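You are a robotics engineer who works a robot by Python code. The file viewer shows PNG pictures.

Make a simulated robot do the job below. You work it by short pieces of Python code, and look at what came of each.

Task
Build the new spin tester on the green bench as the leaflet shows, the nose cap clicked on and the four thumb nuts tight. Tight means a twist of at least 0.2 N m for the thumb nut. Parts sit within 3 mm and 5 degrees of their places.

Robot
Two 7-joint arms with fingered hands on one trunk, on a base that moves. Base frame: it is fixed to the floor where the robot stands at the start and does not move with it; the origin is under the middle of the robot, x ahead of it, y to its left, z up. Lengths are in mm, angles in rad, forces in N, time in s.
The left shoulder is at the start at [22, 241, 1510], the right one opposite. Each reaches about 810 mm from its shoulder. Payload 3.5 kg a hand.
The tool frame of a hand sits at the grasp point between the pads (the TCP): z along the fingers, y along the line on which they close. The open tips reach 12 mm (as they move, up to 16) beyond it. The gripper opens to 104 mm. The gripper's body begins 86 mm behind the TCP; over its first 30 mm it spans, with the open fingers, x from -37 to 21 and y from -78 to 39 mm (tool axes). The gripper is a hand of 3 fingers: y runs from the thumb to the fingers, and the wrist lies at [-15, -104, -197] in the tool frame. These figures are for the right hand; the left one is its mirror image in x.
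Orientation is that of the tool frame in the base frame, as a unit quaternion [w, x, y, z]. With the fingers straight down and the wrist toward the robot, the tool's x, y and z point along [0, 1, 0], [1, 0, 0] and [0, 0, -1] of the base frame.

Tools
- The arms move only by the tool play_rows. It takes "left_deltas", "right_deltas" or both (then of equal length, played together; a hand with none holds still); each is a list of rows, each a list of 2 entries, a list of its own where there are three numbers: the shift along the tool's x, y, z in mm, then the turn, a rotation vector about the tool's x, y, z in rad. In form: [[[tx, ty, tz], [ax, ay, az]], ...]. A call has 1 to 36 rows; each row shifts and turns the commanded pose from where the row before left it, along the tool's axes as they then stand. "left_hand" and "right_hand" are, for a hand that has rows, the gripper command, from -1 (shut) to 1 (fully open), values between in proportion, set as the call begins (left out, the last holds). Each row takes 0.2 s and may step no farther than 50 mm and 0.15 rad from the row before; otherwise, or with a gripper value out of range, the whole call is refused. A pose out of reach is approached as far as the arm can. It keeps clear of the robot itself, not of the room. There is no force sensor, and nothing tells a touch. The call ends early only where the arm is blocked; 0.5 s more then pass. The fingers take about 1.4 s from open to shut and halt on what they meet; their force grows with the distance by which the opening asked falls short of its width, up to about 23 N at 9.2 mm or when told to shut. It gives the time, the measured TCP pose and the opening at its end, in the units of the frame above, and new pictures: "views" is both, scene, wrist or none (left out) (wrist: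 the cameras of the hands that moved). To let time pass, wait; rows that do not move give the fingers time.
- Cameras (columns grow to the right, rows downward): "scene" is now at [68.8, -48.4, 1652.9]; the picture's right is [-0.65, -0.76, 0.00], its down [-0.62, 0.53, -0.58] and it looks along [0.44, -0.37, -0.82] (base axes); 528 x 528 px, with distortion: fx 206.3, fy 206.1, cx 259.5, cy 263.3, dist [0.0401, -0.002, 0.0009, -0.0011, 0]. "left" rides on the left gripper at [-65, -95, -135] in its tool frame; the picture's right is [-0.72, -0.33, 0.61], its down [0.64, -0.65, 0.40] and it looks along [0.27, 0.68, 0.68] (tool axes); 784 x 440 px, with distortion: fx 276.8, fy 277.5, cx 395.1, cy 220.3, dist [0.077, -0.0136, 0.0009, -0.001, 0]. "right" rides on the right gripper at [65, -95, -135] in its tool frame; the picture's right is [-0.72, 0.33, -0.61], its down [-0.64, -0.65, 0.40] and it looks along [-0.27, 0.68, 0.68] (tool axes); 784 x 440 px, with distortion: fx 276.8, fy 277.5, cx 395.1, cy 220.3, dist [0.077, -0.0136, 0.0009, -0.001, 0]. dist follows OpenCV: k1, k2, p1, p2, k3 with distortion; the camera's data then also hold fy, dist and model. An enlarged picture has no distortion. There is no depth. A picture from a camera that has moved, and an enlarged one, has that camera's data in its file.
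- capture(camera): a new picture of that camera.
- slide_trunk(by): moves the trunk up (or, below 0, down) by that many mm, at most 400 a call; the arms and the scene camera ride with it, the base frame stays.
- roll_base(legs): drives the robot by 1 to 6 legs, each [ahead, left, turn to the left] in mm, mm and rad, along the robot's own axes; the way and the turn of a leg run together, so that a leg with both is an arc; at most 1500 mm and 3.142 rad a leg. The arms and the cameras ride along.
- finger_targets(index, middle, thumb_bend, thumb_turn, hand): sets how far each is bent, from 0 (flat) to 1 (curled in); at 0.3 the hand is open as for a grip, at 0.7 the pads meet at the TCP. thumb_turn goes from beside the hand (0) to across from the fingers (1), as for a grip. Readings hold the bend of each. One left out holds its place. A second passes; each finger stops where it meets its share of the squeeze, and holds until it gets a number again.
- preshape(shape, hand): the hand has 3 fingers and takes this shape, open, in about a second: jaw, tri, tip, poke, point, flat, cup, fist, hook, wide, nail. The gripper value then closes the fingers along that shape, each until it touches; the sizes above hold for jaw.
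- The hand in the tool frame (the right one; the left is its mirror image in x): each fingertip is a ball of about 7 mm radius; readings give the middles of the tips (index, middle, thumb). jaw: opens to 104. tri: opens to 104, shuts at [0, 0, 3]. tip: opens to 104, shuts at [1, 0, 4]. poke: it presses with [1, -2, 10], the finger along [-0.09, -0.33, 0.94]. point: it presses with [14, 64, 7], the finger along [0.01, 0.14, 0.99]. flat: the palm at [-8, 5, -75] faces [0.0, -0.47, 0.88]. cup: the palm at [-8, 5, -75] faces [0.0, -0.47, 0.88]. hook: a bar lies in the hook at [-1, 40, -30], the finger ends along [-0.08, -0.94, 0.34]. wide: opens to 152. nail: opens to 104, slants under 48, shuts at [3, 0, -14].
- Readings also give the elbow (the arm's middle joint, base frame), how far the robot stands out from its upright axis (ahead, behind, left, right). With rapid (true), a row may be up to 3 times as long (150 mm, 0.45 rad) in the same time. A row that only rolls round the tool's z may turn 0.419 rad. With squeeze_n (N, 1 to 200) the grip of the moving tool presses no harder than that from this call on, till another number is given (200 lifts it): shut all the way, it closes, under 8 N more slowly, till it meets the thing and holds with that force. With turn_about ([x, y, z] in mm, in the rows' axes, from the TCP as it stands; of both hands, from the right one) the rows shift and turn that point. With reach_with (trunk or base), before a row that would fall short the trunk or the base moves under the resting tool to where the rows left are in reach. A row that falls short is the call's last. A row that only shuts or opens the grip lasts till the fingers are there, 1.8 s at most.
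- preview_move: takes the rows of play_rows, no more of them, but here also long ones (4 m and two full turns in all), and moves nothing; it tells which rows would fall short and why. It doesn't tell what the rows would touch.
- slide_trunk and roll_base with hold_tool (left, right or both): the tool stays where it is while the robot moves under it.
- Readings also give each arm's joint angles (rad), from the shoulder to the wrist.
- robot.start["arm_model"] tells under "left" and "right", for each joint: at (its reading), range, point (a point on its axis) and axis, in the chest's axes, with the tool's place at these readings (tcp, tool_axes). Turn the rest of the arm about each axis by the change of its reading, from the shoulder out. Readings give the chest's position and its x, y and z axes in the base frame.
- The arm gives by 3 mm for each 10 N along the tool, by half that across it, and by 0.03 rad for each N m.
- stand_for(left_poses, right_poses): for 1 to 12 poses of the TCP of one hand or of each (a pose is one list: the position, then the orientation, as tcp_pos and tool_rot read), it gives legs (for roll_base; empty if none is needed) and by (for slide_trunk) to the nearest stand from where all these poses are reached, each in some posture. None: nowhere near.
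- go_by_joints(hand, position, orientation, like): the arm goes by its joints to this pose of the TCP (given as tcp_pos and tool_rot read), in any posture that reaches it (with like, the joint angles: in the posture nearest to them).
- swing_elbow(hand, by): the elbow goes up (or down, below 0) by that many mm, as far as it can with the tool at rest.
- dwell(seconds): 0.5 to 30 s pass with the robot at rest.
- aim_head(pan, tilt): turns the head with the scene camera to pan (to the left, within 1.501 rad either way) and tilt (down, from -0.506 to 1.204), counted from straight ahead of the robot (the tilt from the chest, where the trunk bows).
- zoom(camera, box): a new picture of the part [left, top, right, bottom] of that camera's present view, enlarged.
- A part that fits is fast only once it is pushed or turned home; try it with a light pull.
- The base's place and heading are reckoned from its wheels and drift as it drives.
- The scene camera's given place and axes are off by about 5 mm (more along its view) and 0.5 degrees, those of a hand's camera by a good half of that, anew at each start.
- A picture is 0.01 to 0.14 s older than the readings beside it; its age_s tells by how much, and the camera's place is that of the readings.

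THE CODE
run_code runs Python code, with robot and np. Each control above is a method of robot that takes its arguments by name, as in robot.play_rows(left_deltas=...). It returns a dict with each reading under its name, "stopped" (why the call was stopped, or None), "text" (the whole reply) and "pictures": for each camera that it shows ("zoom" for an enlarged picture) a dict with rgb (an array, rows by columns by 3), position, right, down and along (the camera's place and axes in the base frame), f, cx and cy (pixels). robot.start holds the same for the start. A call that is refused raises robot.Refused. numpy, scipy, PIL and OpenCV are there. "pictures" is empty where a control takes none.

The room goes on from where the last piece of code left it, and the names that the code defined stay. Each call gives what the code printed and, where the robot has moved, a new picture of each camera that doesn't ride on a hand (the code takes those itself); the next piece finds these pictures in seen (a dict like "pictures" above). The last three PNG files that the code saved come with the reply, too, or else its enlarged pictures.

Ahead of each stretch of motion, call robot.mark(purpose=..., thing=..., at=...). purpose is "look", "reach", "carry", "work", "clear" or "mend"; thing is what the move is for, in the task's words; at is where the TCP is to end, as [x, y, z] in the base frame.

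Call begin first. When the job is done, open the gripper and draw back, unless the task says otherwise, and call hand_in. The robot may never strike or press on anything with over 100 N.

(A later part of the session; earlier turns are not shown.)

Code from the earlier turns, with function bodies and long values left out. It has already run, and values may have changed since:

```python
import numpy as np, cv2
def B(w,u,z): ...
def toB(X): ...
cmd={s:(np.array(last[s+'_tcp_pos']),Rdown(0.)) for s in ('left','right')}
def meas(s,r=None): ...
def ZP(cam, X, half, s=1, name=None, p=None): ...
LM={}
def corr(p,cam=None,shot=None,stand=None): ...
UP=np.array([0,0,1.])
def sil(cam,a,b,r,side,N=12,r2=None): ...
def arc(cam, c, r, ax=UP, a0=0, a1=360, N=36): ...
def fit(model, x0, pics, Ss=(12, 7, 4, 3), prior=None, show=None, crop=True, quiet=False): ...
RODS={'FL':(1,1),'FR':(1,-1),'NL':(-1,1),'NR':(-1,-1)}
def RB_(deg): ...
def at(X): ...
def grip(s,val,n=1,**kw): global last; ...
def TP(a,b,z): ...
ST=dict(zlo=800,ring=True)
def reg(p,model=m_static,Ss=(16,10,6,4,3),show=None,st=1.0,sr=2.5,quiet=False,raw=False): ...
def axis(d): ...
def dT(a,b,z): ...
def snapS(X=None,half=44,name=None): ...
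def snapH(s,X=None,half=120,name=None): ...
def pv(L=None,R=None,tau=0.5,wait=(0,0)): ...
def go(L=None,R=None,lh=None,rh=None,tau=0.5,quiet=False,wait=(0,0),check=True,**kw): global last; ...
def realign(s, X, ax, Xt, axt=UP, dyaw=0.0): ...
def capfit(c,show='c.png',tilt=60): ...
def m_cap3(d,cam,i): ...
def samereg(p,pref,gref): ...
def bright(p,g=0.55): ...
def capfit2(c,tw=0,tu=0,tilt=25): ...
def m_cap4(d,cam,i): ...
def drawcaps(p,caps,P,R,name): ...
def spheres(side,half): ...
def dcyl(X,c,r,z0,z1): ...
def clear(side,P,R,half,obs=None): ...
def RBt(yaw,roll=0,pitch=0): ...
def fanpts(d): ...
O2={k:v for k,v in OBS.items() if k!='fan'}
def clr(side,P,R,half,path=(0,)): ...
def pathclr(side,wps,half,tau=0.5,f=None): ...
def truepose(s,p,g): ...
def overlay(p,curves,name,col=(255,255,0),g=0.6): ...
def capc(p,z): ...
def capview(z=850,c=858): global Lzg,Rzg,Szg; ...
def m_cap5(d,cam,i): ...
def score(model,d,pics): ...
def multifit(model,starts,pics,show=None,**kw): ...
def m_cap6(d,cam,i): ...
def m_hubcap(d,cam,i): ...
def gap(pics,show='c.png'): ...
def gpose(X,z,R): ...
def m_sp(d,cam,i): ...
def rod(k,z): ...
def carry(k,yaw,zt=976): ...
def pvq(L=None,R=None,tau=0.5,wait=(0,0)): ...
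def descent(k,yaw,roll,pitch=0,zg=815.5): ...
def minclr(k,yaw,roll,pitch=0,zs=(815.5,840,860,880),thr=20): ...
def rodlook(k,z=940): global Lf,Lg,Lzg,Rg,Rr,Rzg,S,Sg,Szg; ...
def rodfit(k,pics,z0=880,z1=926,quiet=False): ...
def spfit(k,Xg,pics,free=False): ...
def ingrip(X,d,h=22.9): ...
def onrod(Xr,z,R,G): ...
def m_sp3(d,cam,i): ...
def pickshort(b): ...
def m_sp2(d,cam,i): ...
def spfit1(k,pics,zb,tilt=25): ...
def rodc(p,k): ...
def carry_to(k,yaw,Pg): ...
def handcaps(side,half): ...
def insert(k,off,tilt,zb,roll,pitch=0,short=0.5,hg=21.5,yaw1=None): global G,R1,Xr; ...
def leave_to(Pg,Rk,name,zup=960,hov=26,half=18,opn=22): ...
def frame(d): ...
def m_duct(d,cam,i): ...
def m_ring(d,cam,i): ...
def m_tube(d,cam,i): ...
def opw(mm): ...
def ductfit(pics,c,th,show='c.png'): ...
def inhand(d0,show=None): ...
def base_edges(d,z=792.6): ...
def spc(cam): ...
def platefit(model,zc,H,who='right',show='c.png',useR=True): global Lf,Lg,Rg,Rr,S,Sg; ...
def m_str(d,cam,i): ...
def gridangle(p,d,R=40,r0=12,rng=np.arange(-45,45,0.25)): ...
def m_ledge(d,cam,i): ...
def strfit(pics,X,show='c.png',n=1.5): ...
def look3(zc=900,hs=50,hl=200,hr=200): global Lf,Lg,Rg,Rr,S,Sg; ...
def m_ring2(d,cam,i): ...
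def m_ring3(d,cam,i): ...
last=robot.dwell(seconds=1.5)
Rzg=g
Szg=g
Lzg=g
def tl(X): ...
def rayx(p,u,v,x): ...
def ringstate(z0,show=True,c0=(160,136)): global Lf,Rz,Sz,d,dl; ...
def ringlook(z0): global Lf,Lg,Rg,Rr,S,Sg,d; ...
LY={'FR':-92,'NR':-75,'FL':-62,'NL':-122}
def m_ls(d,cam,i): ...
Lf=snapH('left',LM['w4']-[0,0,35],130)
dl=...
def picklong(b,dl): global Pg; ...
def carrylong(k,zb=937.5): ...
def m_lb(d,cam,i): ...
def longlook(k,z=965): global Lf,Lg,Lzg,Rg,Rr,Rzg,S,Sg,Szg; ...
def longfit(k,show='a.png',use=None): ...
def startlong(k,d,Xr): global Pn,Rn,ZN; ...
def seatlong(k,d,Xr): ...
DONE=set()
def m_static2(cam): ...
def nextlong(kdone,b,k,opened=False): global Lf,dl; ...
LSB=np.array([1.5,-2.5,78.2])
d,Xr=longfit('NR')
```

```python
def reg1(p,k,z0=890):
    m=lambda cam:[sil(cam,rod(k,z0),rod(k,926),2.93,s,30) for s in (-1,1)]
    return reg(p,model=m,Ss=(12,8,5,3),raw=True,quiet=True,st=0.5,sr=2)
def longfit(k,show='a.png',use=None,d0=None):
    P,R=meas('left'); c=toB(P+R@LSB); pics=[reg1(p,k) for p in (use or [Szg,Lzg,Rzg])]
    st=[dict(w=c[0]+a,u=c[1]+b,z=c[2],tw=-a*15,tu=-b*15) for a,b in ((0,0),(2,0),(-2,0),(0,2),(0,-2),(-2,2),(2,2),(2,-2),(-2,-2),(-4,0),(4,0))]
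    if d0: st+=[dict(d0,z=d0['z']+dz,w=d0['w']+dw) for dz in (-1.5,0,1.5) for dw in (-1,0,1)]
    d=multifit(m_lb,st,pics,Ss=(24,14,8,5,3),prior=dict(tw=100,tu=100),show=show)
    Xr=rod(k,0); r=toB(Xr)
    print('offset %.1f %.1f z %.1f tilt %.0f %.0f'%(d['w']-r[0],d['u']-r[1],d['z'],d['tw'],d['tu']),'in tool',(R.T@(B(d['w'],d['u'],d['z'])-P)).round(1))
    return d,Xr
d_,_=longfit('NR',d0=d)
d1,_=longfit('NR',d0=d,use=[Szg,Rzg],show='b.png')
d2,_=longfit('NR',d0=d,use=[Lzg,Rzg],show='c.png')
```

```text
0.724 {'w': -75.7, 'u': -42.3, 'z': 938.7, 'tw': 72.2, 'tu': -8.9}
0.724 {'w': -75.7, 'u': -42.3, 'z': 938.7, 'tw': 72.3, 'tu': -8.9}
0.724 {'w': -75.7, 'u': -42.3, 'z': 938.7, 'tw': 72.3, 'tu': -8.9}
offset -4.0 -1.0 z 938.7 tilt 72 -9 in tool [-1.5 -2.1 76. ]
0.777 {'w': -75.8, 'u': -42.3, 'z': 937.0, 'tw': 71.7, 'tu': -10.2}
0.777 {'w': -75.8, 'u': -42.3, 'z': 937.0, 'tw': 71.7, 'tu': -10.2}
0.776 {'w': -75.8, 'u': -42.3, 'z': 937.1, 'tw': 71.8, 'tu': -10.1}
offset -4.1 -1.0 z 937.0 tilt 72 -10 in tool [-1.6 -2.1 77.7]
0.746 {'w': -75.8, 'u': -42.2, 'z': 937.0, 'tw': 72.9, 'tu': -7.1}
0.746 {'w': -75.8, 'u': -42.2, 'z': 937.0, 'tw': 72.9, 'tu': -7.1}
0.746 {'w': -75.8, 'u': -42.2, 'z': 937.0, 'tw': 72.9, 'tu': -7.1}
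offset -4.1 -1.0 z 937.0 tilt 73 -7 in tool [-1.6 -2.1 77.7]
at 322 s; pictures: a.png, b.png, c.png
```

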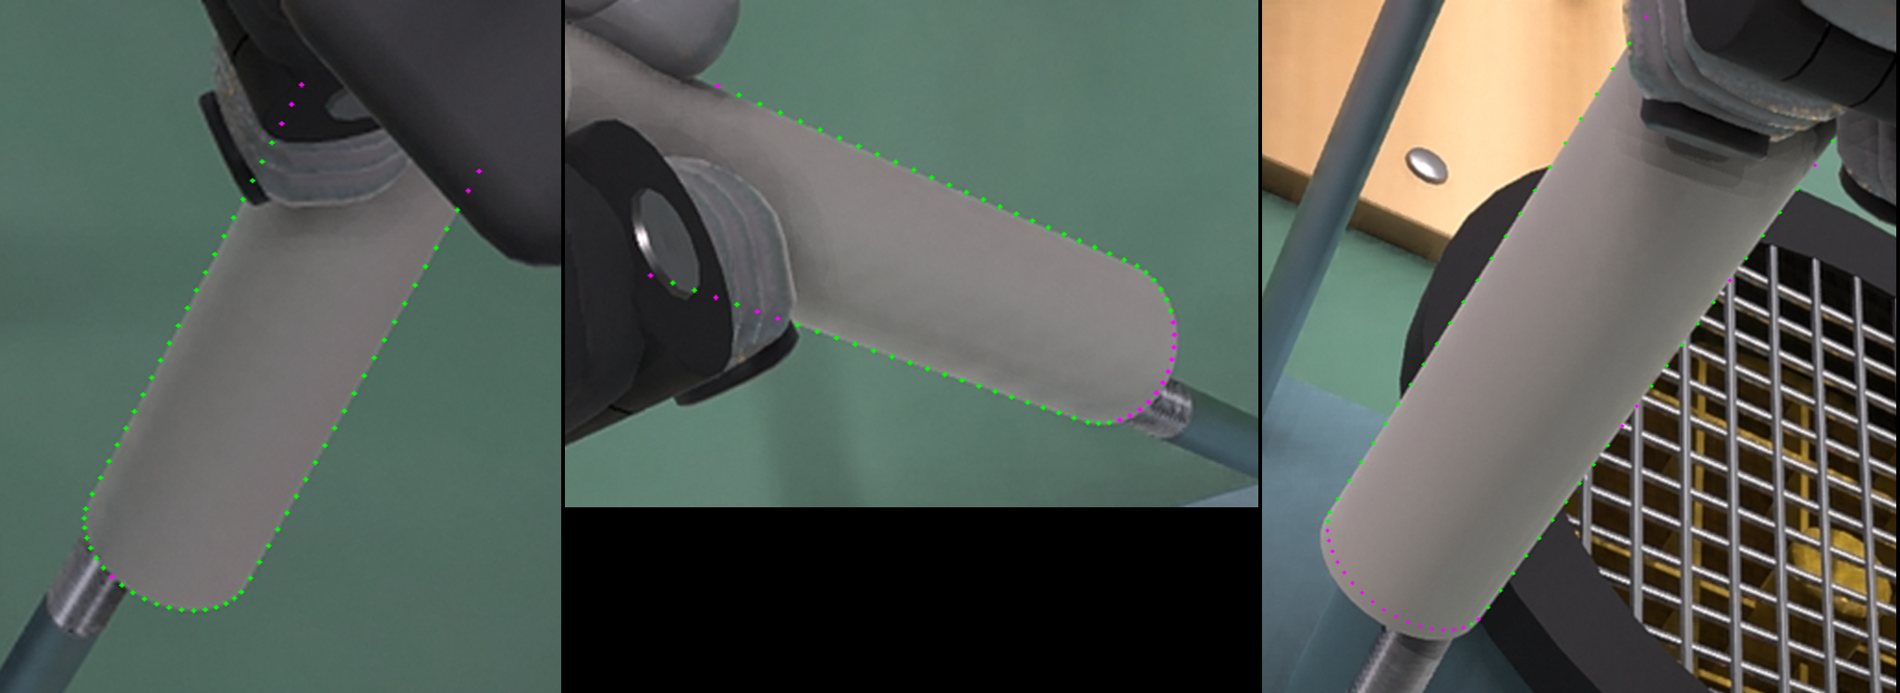

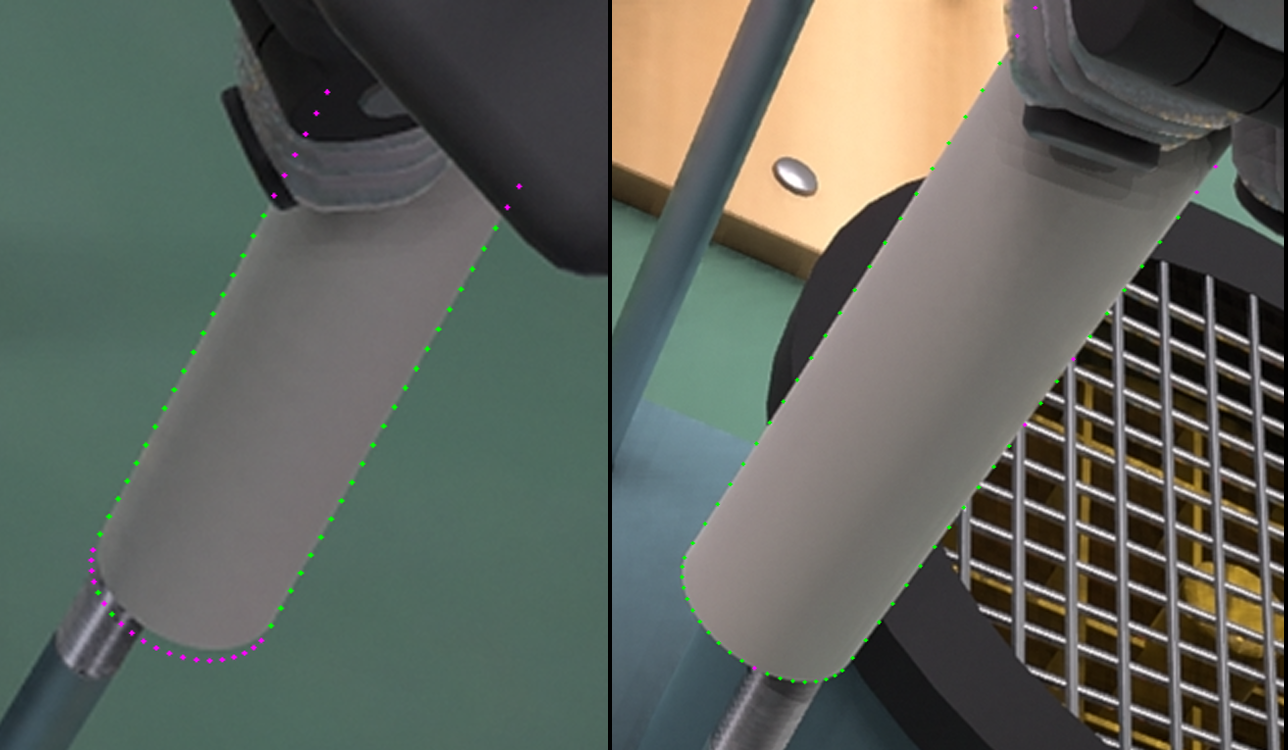

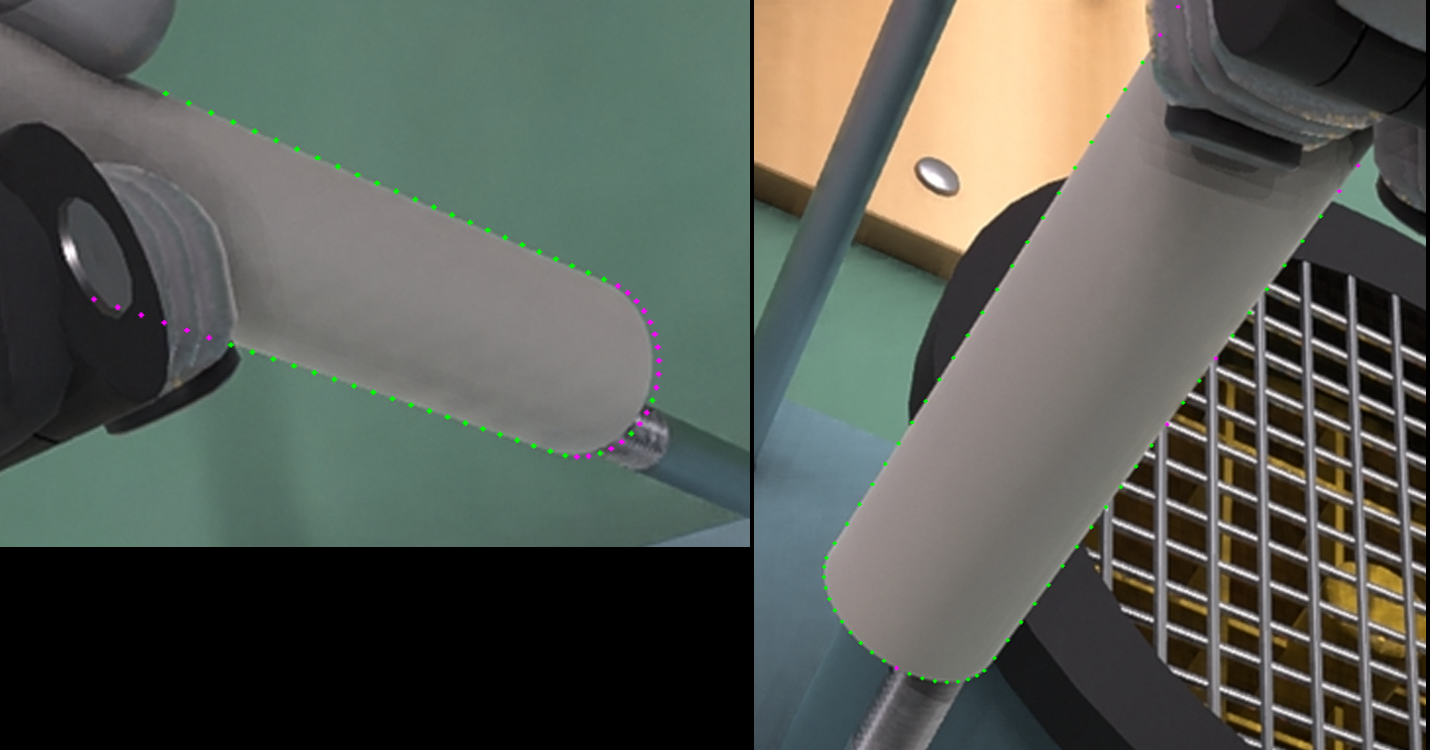

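```python
d=dict(d1,z=937.4)
d,Xr=startlong('NR',d,rod('NR',0))
```

```text
6 rows: ['every row is in reach']
left P [ 400.3 -709.8 1000.5] B [ -75.8  -42.6 1000.5] err [-1.9  0.2  0.1] rot mrad [ 3.2  0.  -7.1] w 5.2 q [1.84, 0.01, -1.77, 1.72, 1.18, -0.85, 0.76]
t 323.1 stopped None [] chest [147.1, -405.9, 1214.6]
[[-6.1, 10.3, 3.9], [10.8, 8.6, 4.5], [-1.1, -11.2, 3.1]]
0.753 {'w': -70.8, 'u': -41.1, 'z': 923.2, 'tw': -24.4, 'tu': 5.5}
0.753 {'w': -70.8, 'u': -41.1, 'z': 923.2, 'tw': -24.4, 'tu': 5.5}
0.753 {'w': -70.8, 'u': -41.1, 'z': 923.2, 'tw': -24.4, 'tu': 5.5}
offset 0.9 0.1 z 923.2 tilt -24 5 in tool [ 0.1 -2.1 77.4]
at 323 s; pictures: scene, a.png
```

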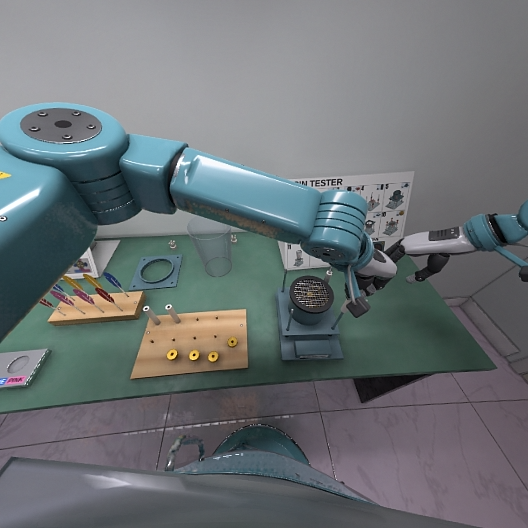

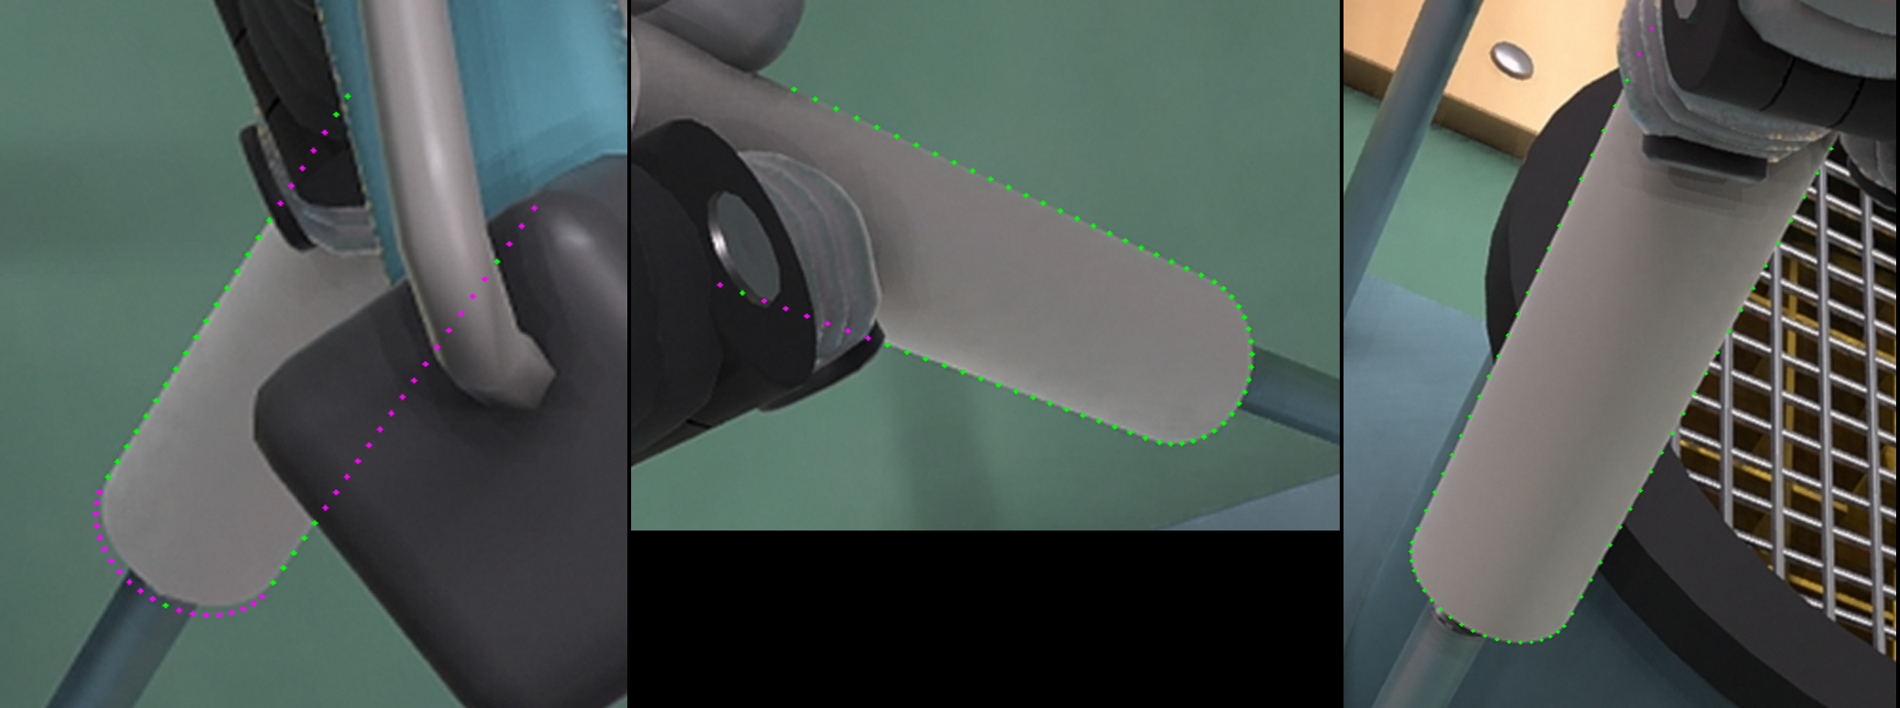

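```python
def seatlong(k,d,Xr):
    Pc,Rc=cmd['left']; dz=827.2-d['z']; top=B(d['w'],d['u'],d['z'])+axis(d)*74; e=(Xr-top)*[1,1,0]; print('dz',dz,'shift',e.round(1))
    assert np.linalg.norm(e)<3
    go([(Pc+e+[0,0,-20],Rc,90),(Pc+e+[0,0,dz+12],Rc,110),(Pc+e+[0,0,dz],Rc,35)],None,tau=0.3)
    print(last['left_fingertips'])
    Rr=snapH('right',TP(0,0,890),160); Rg=reg(Rr,Ss=(24,16,10,6,4,3),quiet=True); Rz=ZP('right',rod(k,870),85,2); g=samereg(Rz,Rr,Rg)
    c=toB(rod(k,0)); overlay(g,m_lb(dict(w=c[0],u=c[1],z=826.8),g['position'],0),'a.png')
seatlong('NR',d,Xr)
```

```text
dz -96.0358250575058 shift [ 0.7 -0.7 -0. ]
8 rows: ['every row is in reach']
left P [ 401.3 -708.9  903.5] B [-75.1 -41.5 903.5] err [-1.6  1.8 -0.8] rot mrad [ 1.2  0.  -7.1] w 5.5 q [1.64, -0.02, -1.89, 1.64, 0.93, -0.76, 0.84]
t 325.0 stopped None [] chest [147.0, -406.1, 1215.6]
[[-6.1, 10.3, 3.9], [10.8, 8.6, 4.5], [-1.1, -11.2, 3.1]]
at 325 s; pictures: scene, a.png
```

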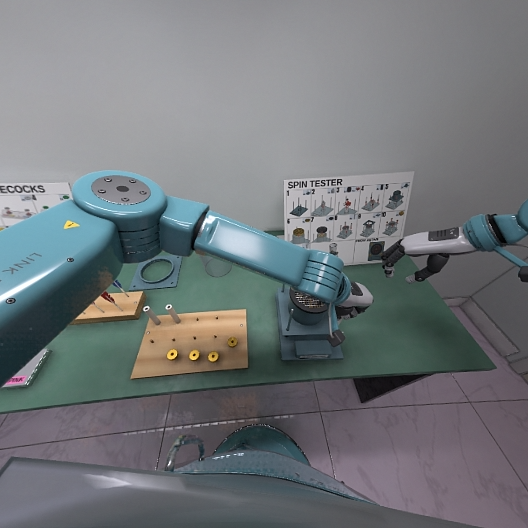

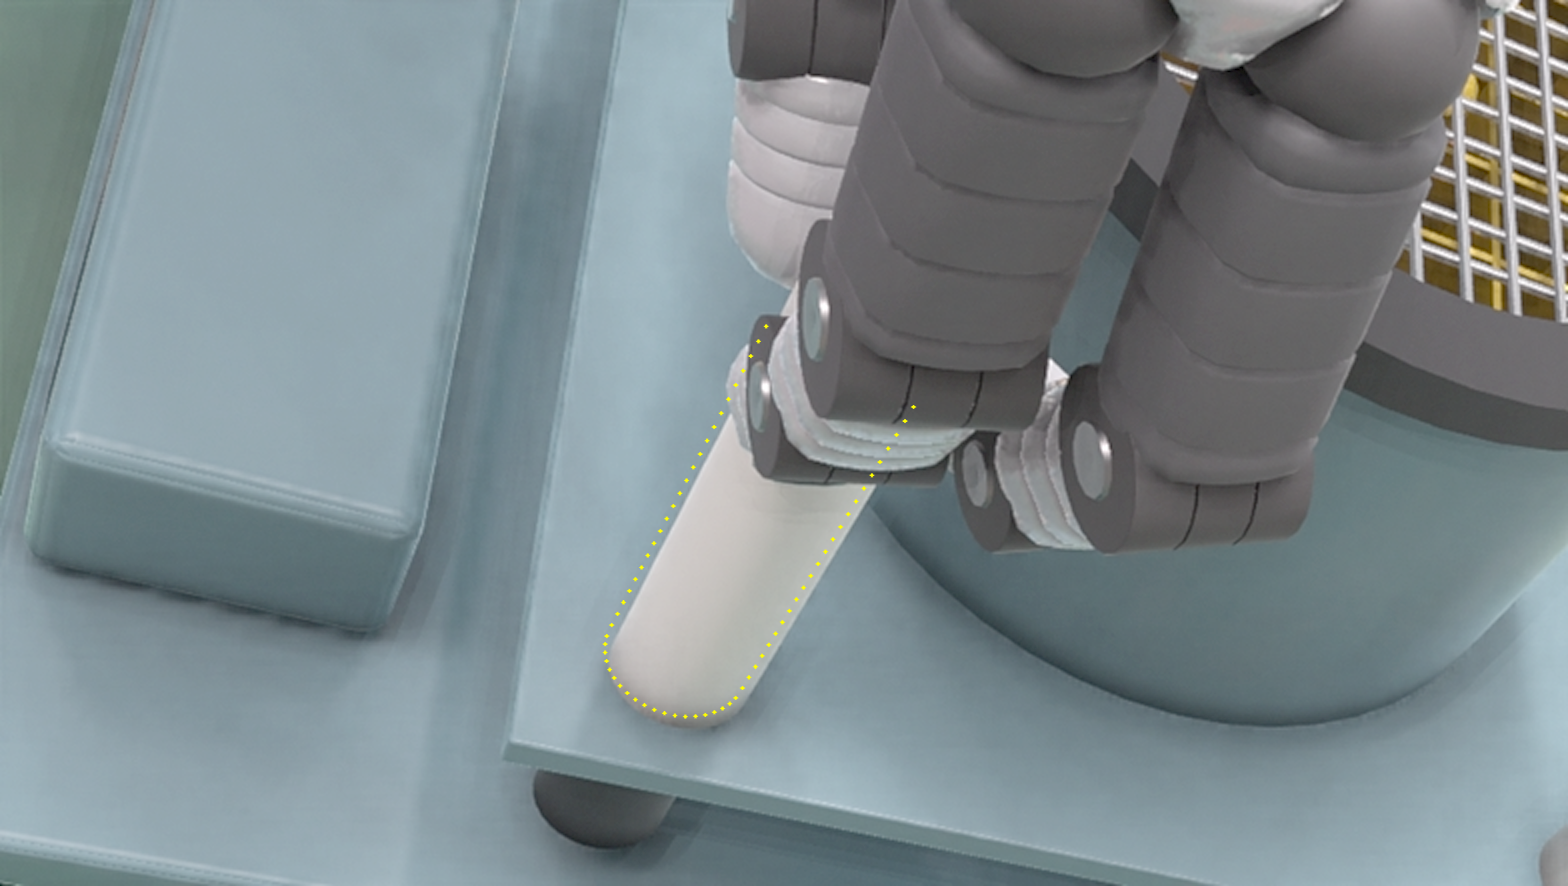

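```python
nextlong('NR','w2','FL')
picklong('w2',dl)
carrylong('FL',zb=937)
longlook('FL'); d,Xr=longfit('FL')
```

```text
left width 25.3 tips [[-5.8, 18.3, 4.5], [10.6, 20.1, 4.1], [0.2, -20.8, 2.7]] bend [0.61, 0.6, 0.6, 1.0] t 326.1 None
16 {'FL': (80.5, 'm3', 6), 'FR': (91.0, 'm1', 0), 'NL': (25.4, 't3', 5), 'NR': (6.9, 't3', 0), 'w1': (29.6, 't3', 15), 'w2': (10.8, 't3', 15), 'tube': (114.0, 'm1', 11), 'duct': (18.7, 't3', 0), 'mesh': (14.2, 't3', 0), 'sFR': (87.9, 'm2', 0), 'sNR': (2.4, 't3', 0), 'fan': (59.0, 't3', 0)}
16 rows: ['every row is in reach']
left P [ 592.2 -319.2  887.5] B [ -0.5 386.  887.5] err [ 1.6  0.5 -0.2] rot mrad [ 0.8 -5.9 -3.1] w 24.3 q [1.81, 1.35, -2.17, 2.13, 1.31, -0.5, -0.0]
t 329.6 stopped None [] chest [146.7, -405.8, 1213.8]
{'w': (0.35, 0.06), 'u': (385.84, 0.04), 'z': (784.6, 0.01), 'H': (84.1, 0.32), 'r': (7.48, 0.02), 'tw': (0.22, 2.42), 'tu': (-0.18, 1.22)} inl 73 / 88
[ -0.  386.8 870. ] 0.8085567636256805
4 rows: ['every row is in reach']
left width 7.1 tips [[-5.8, 12.1, 3.4], [10.7, 10.1, 3.9], [-1.1, -9.7, 3.5]] bend [0.67, 0.67, 0.68, 1.0] t 332.7 None
spacer clearance 35.2
16 rows: ['every row is in reach']
left P [ 555.2 -637.  1016.1] B [  52.6   70.5 1016.1] err [-0.4 -0.1  0.9] rot mrad [ 0.8 -5.9 -3.1] w 6.6 q [1.93, 0.34, -1.85, 1.7, 1.38, -0.8, 0.66]
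t 336.2 stopped None [] chest [149.7, -407.0, 1210.7]
[[-5.6, 10.8, 4.4], [10.7, 10.1, 3.9], [-1.1, -9.7, 3.5]]
0.645 {'w': 52.8, 'u': 73.1, 'z': 937.8, 'tw': 36.9, 'tu': -38.7}
0.641 {'w': 52.8, 'u': 73.1, 'z': 937.8, 'tw': 36.8, 'tu': -38.5}
0.641 {'w': 52.8, 'u': 73.1, 'z': 937.8, 'tw': 36.8, 'tu': -38.5}
offset -0.2 -0.6 z 937.8 tilt 37 -39 in tool [ 1.  -2.2 78.3]
at 336 s; pictures: scene, p.png, a.png
```

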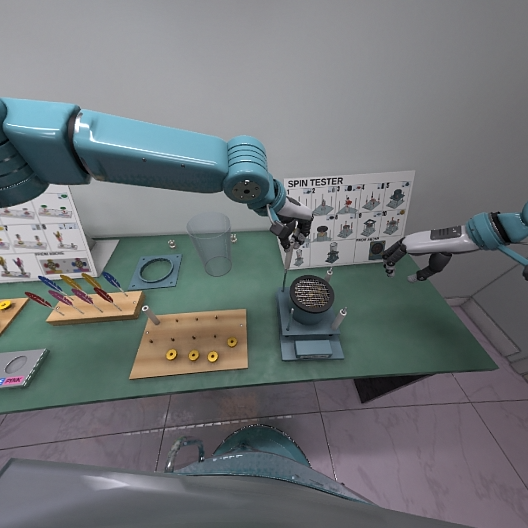

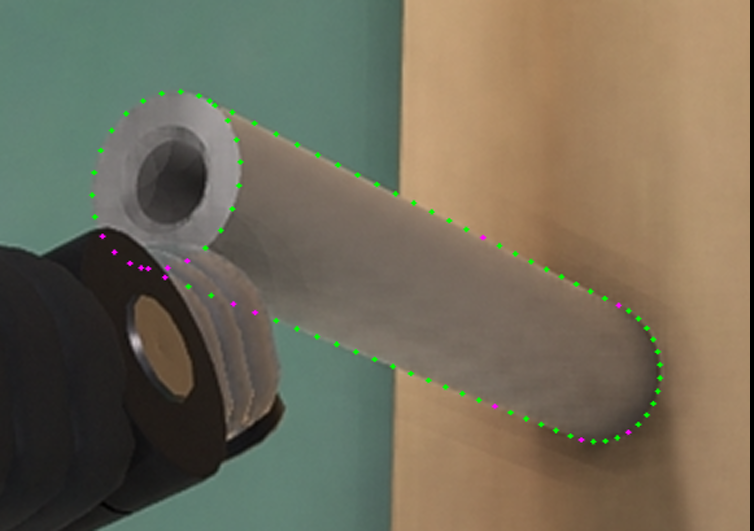

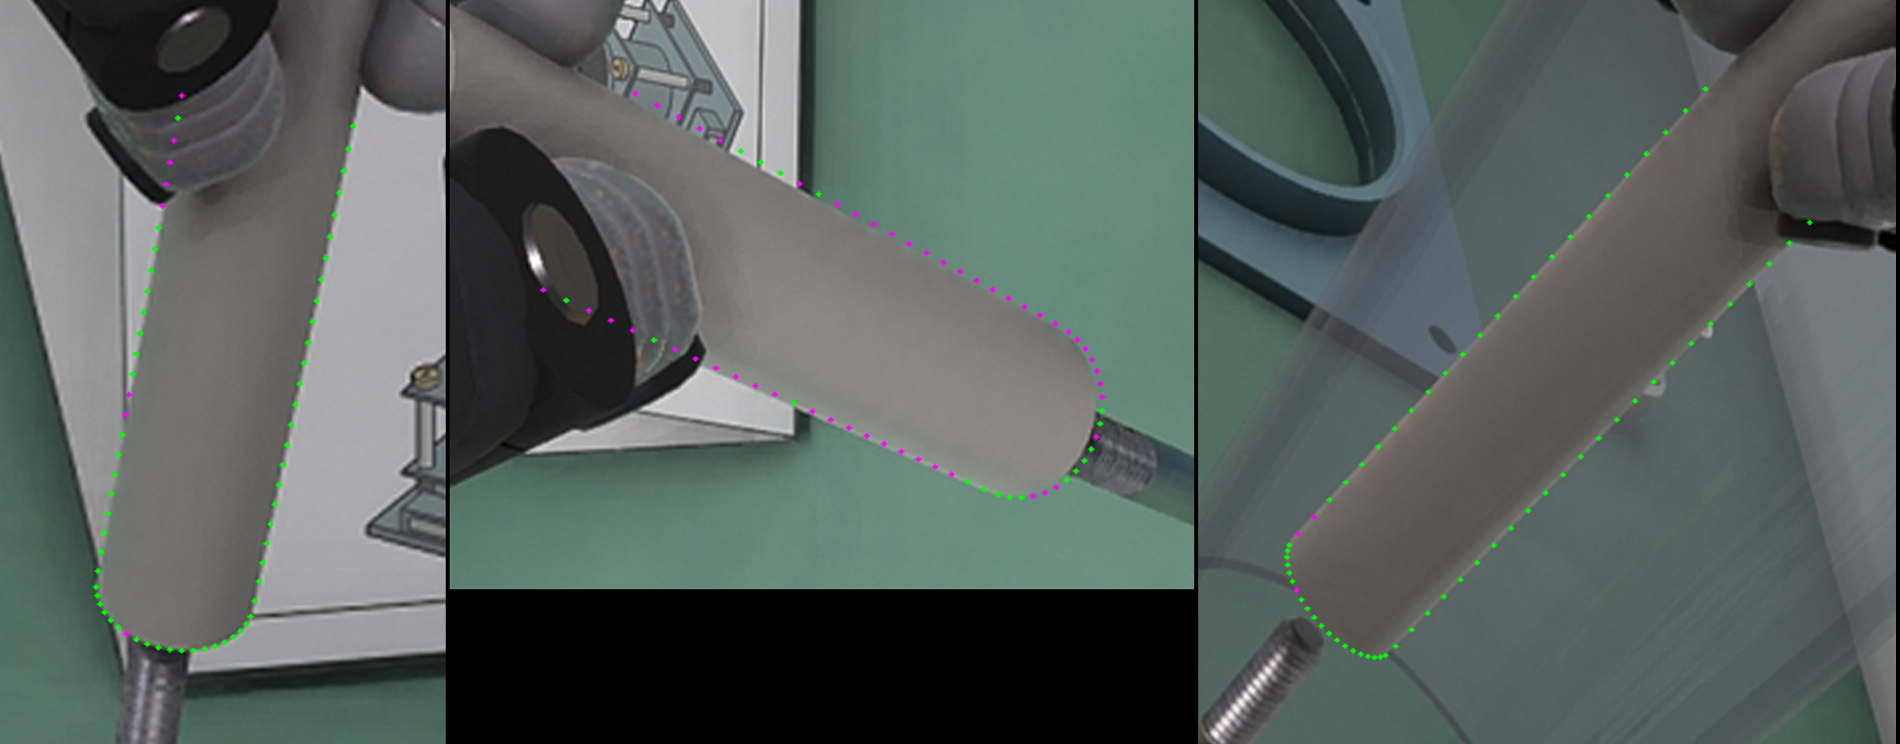

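```python
def startlong(k,d,Xr):
    X=B(d['w'],d['u'],d['z']); Pc,Rc=cmd['left']; Pn=Pc+np.r_[Xr[:2],935]-X
    go([(Pn,Rc,14),(Pn+[0,0,-6],Rc,20),(Pn+[0,0,-11],Rc,35)],None,tau=0.3)
    longlook(k,950); d,Xr=longfit(k,show='b.png')
    assert np.linalg.norm((B(d['w'],d['u'],0)-Xr)[:2])<1.8 and abs(d['z']-924)<2.2
    return d,Xr
def seatlong(k,d,Xr):
    X=B(d['w'],d['u'],d['z']); Pn,Rn=realign('left',X,axis(d),np.r_[Xr[:2],d['z']]); dz=827.2-d['z']
    go([(Pn+[0,0,-8],Rn,25),(Pn+[0,0,dz+12],Rn,110),(Pn+[0,0,dz],Rn,35)],None,tau=0.3)
    print(last['left_fingertips'])
d,Xr=startlong('FL',d,Xr)
seatlong('FL',d,Xr)
S=snapS(TP(0,0,880),52); Sg=reg(S,quiet=True); g=samereg(ZP('scene',rod('FL',870),26,2),S,Sg)
c=toB(rod('FL',0)); overlay(g,m_lb(dict(w=c[0],u=c[1],z=826.8),g['position'],0),'a.png')
Lf=snapH('left',rod('FL',870),120,'c.png')
```

```text
5 rows: ['every row is in reach']
left P [ 555.3 -636.1 1001.8] B [  52.5   71.4 1001.8] err [-0.7  0.3  0.4] rot mrad [ 0.8 -5.9 -3.1] w 6.6 q [1.9, 0.34, -1.86, 1.7, 1.34, -0.78, 0.68]
t 337.5 stopped None [] chest [149.7, -407.0, 1210.7]
0.68 {'w': 53.0, 'u': 73.4, 'z': 923.2, 'tw': 43.5, 'tu': -30.6}
0.679 {'w': 53.0, 'u': 73.4, 'z': 923.2, 'tw': 43.4, 'tu': -30.5}
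0.679 {'w': 53.0, 'u': 73.4, 'z': 923.2, 'tw': 43.4, 'tu': -30.5}
offset 0.0 -0.2 z 923.2 tilt 44 -31 in tool [ 1.  -1.5 78.6]
9 rows: ['every row is in reach']
left P [ 551.5 -632.8  905.6] B [ 47.9  73.5 905.6] err [-2.   0.2  0.3] rot mrad [-3.6 -5.4 -2.8] w 7.0 q [1.7, 0.34, -1.96, 1.7, 0.94, -0.66, 0.9]
t 339.6 stopped None [] chest [148.5, -406.2, 1212.0]
[[-5.6, 10.8, 4.4], [10.7, 10.1, 3.9], [0.1, -10.2, 3.7]]
at 340 s; pictures: scene, b.png, a.png, c.png
```

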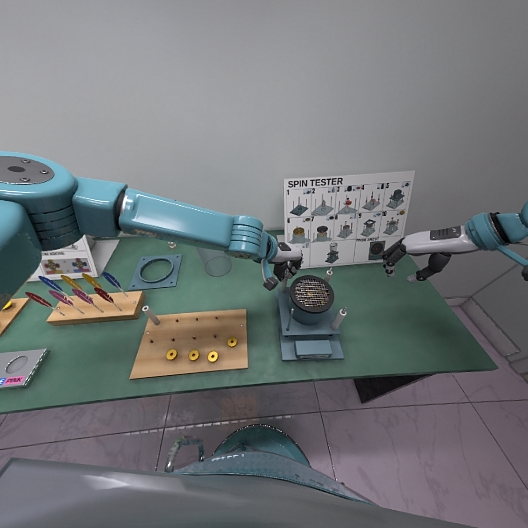

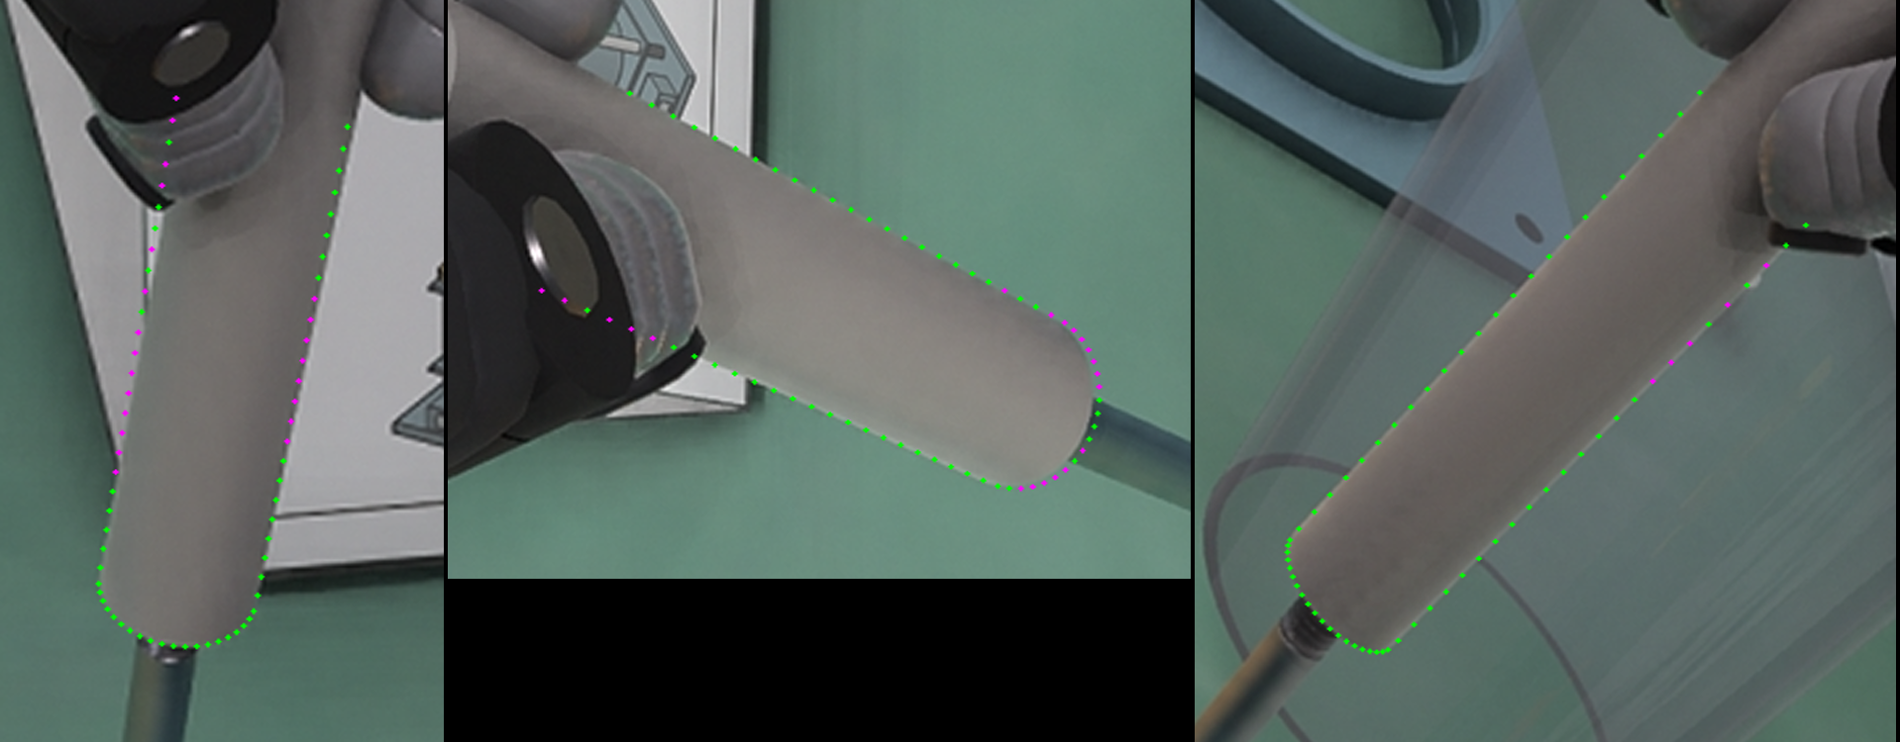

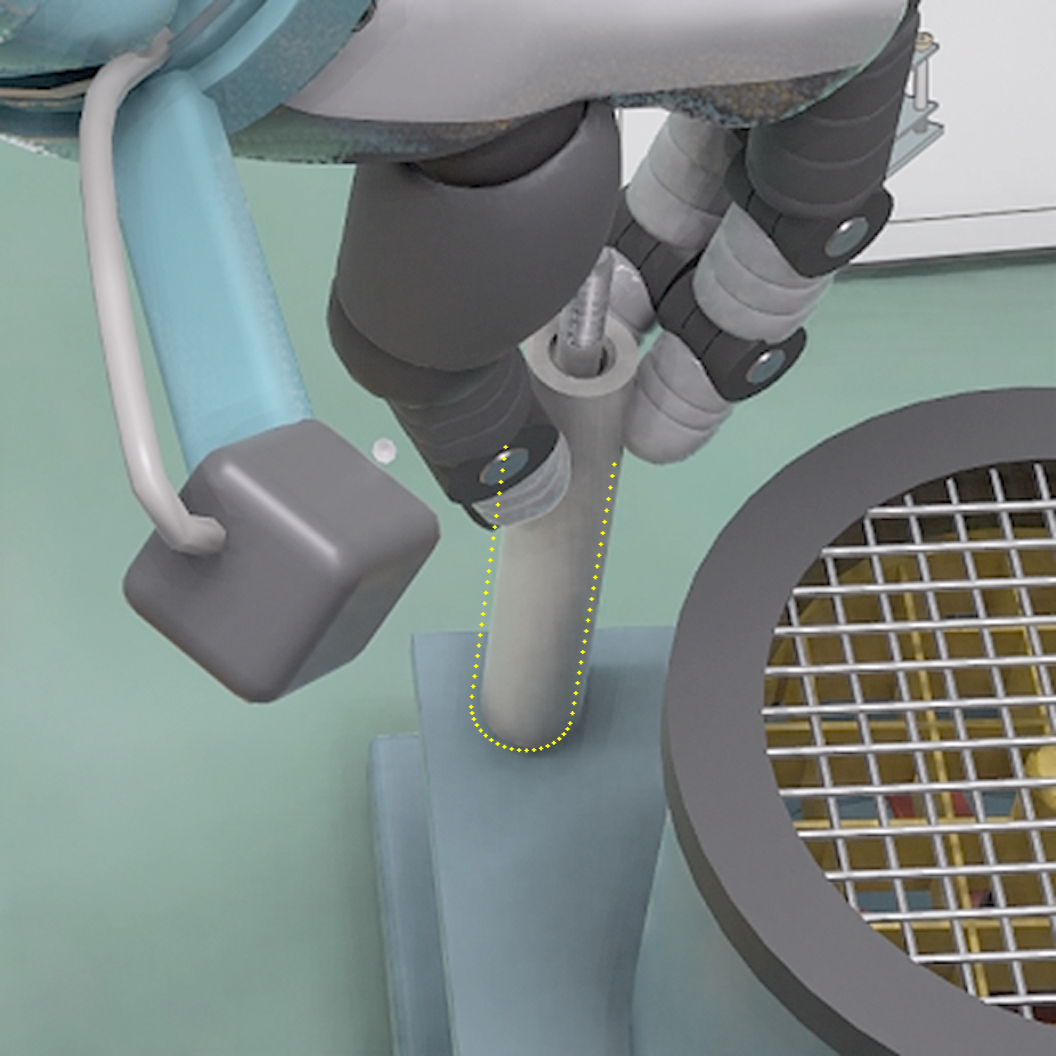

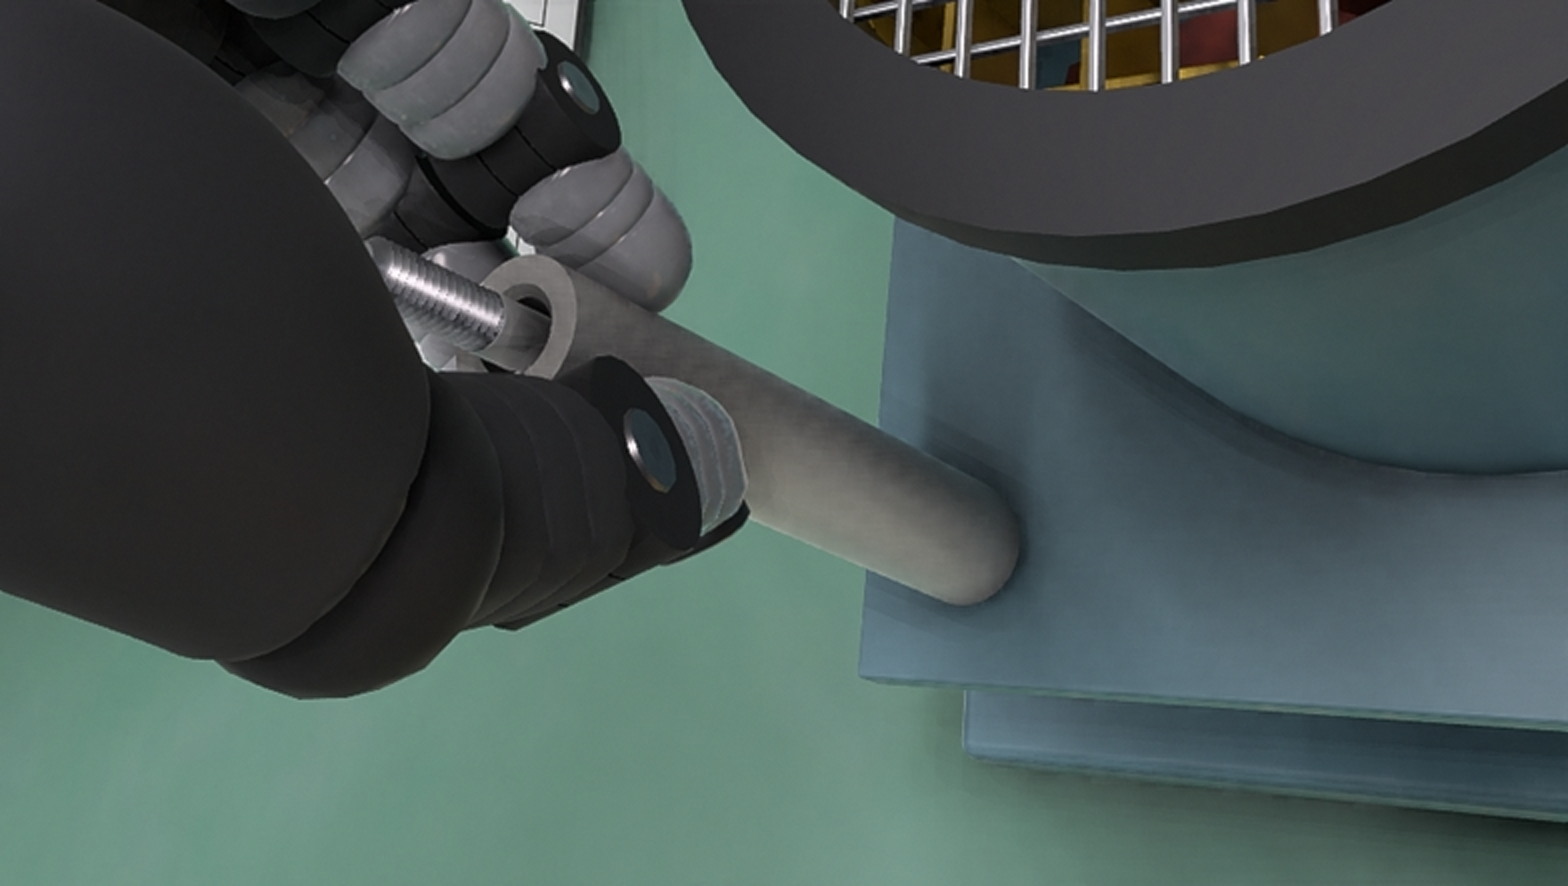

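```python
def nextlong(kdone,b,k,opened=False):
    global dl,Lf
    DONE.add(kdone); O2['s'+kdone]=(rod(kdone,0),7.5,827,912)
    Pc,Rc=cmd['left']; Rk=RB_(LY[k]); Pg=gpose(LM[b],860,Rk); gb=toB(Pc); pb=toB(Pg)
    wl=[(Pc+[0,0,40],Rc,130),(Pc+[0,0,66],Rc,180),(B(10,240,968),RB_(0.5*(LY[k]+LY[kdone])),235,0.7),(Pg+dT(0,-20,75),Rk,235,0.7),(Pg+[0,0,24],Rk,130)]
    pathclr('left',wl,20); assert pv(wl)
    robot.mark(purpose='clear',thing='long spacer',at=at(Pc+[0,0,60]))
    grip('left',opw(25),1,squeeze_n=20)
    robot.mark(purpose='reach',thing='long spacer',at=at(Pg))
    go(wl)
    Lf=snapH('left',LM[b]-[0,0,35],130); c=toB(LM[b])
    dl=fit(m_ls,dict(w=c[0],u=c[1],z=784.6,H=84.8,r=7.5,tw=0,tu=0),[corr(Lf)],Ss=(20,12,7,4,3),prior=dict(z=.01,tw=3,tu=3),show='p.png')
    s_=score(m_ls,dl,[corr(Lf)]); print(c,s_); assert s_>0.55
nextlong('FL','w1','NL')
picklong('w1',dl)
carrylong('NL',zb=937)
longlook('NL'); d,Xr=longfit('NL')
```

```text
17 {'FL': (7.9, 'i3', 2), 'FR': (79.1, 'i1', 0), 'NL': (85.5, 't1', 0), 'NR': (141.6, 'i1', 0), 'w1': (10.8, 't3', 16), 'tube': (119.0, 't2', 8), 'duct': (16.6, 'i3', 0), 'mesh': (12.2, 'i2', 0), 'sFR': (78.8, 'i2', 0), 'sNR': (139.7, 'i1', 0), 'sFL': (4.7, 'i3', 0), 'fan': (57.3, 'i3', 0)}
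17 rows: ['every row is in reach']
left width 24.2 tips [[-6.5, 20.4, 3.8], [10.7, 19.7, 4.2], [-0.6, -20.1, 2.5]] bend [0.61, 0.6, 0.61, 1.0] t 340.9 None
17 rows: ['every row is in reach']
left P [ 608.1 -263.3  887.4] B [ -0.8 444.1 887.4] err [ 1.4 -0.3 -0.3] rot mrad [ 0.8 -2.7 -3.8] w 24.5 q [1.59, 1.13, -1.84, 1.58, 2.18, -1.34, -1.87]
t 344.8 stopped None [] chest [149.2, -406.2, 1210.6]
{'w': (-0.46, 0.04), 'u': (442.17, 0.07), 'z': (784.6, 0.01), 'H': (84.42, 0.31), 'r': (7.46, 0.02), 'tw': (-1.74, 0.71), 'tu': (0.48, 2.58)} inl 77 / 88
[ -0.1 442.7 870. ] 0.8503219193526871
4 rows: ['every row is in reach']
left width 4.9 tips [[-5.9, 10.2, 5.6], [10.7, 9.9, 3.7], [-0.2, -10.8, 2.8]] bend [0.67, 0.67, 0.67, 1.0] t 348.0 None
Traceback (most recent call last):
  File "code193", line 16, in <module>
    picklong('w1',dl)
    ~~~~~~~~^^^^^^^^^
  File "code181", line 10, in picklong
    assert last['left_width']>5
           ^^^^^^^^^^^^^^^^^^^^
AssertionError
at 348 s; pictures: scene, p.png
```

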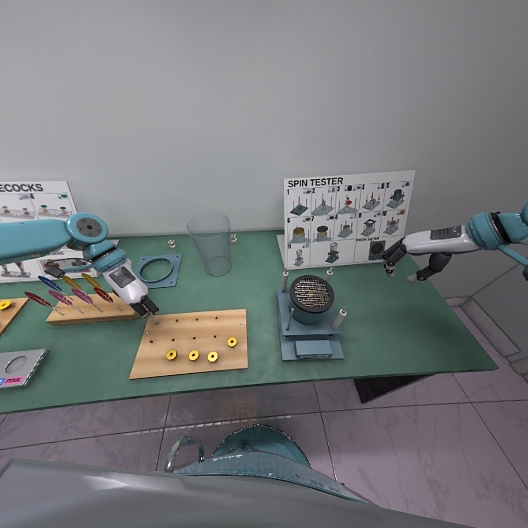

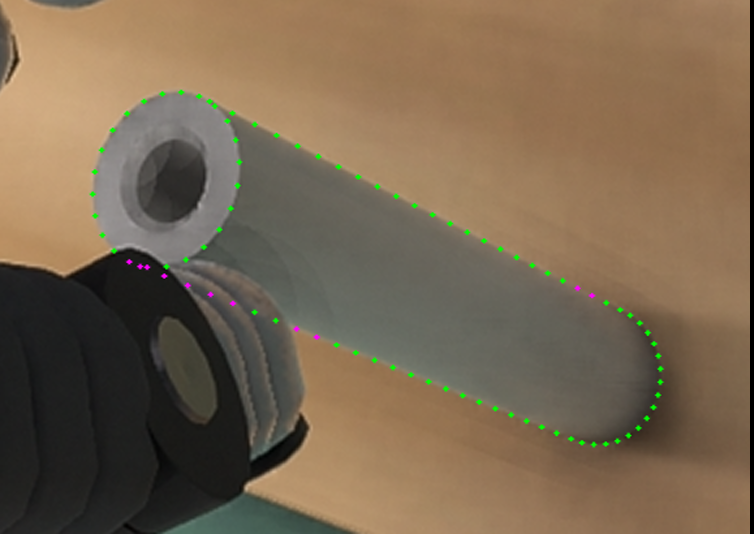

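```python
carrylong('NL',zb=937)
longlook('NL'); d,Xr=longfit('NL')
```

```text
spacer clearance 33.9
17 rows: ['every row is in reach']
left P [ 437.8 -595.4 1014.7] B [ -71.7   77.7 1014.7] err [-2.   0.6 -0.5] rot mrad [ 1.7 -1.  -3.8] w 5.0 q [1.81, 0.29, -1.73, 1.62, 2.22, -1.04, -1.0]
t 351.8 stopped None [] chest [147.4, -405.7, 1215.5]
[[-6.0, 9.2, 3.9], [10.7, 9.9, 3.7], [-0.2, -10.8, 2.8]]
0.588 {'w': -65.6, 'u': 78.1, 'z': 935.3, 'tw': -28.8, 'tu': -36.9}
0.588 {'w': -65.6, 'u': 78.1, 'z': 935.3, 'tw': -29.3, 'tu': -36.3}
0.588 {'w': -65.6, 'u': 78.1, 'z': 935.3, 'tw': -29.3, 'tu': -36.3}
offset 1.2 -0.4 z 935.3 tilt -29 -37 in tool [ 4.3 -4.3 79.4]
at 352 s; pictures: scene, a.png
```

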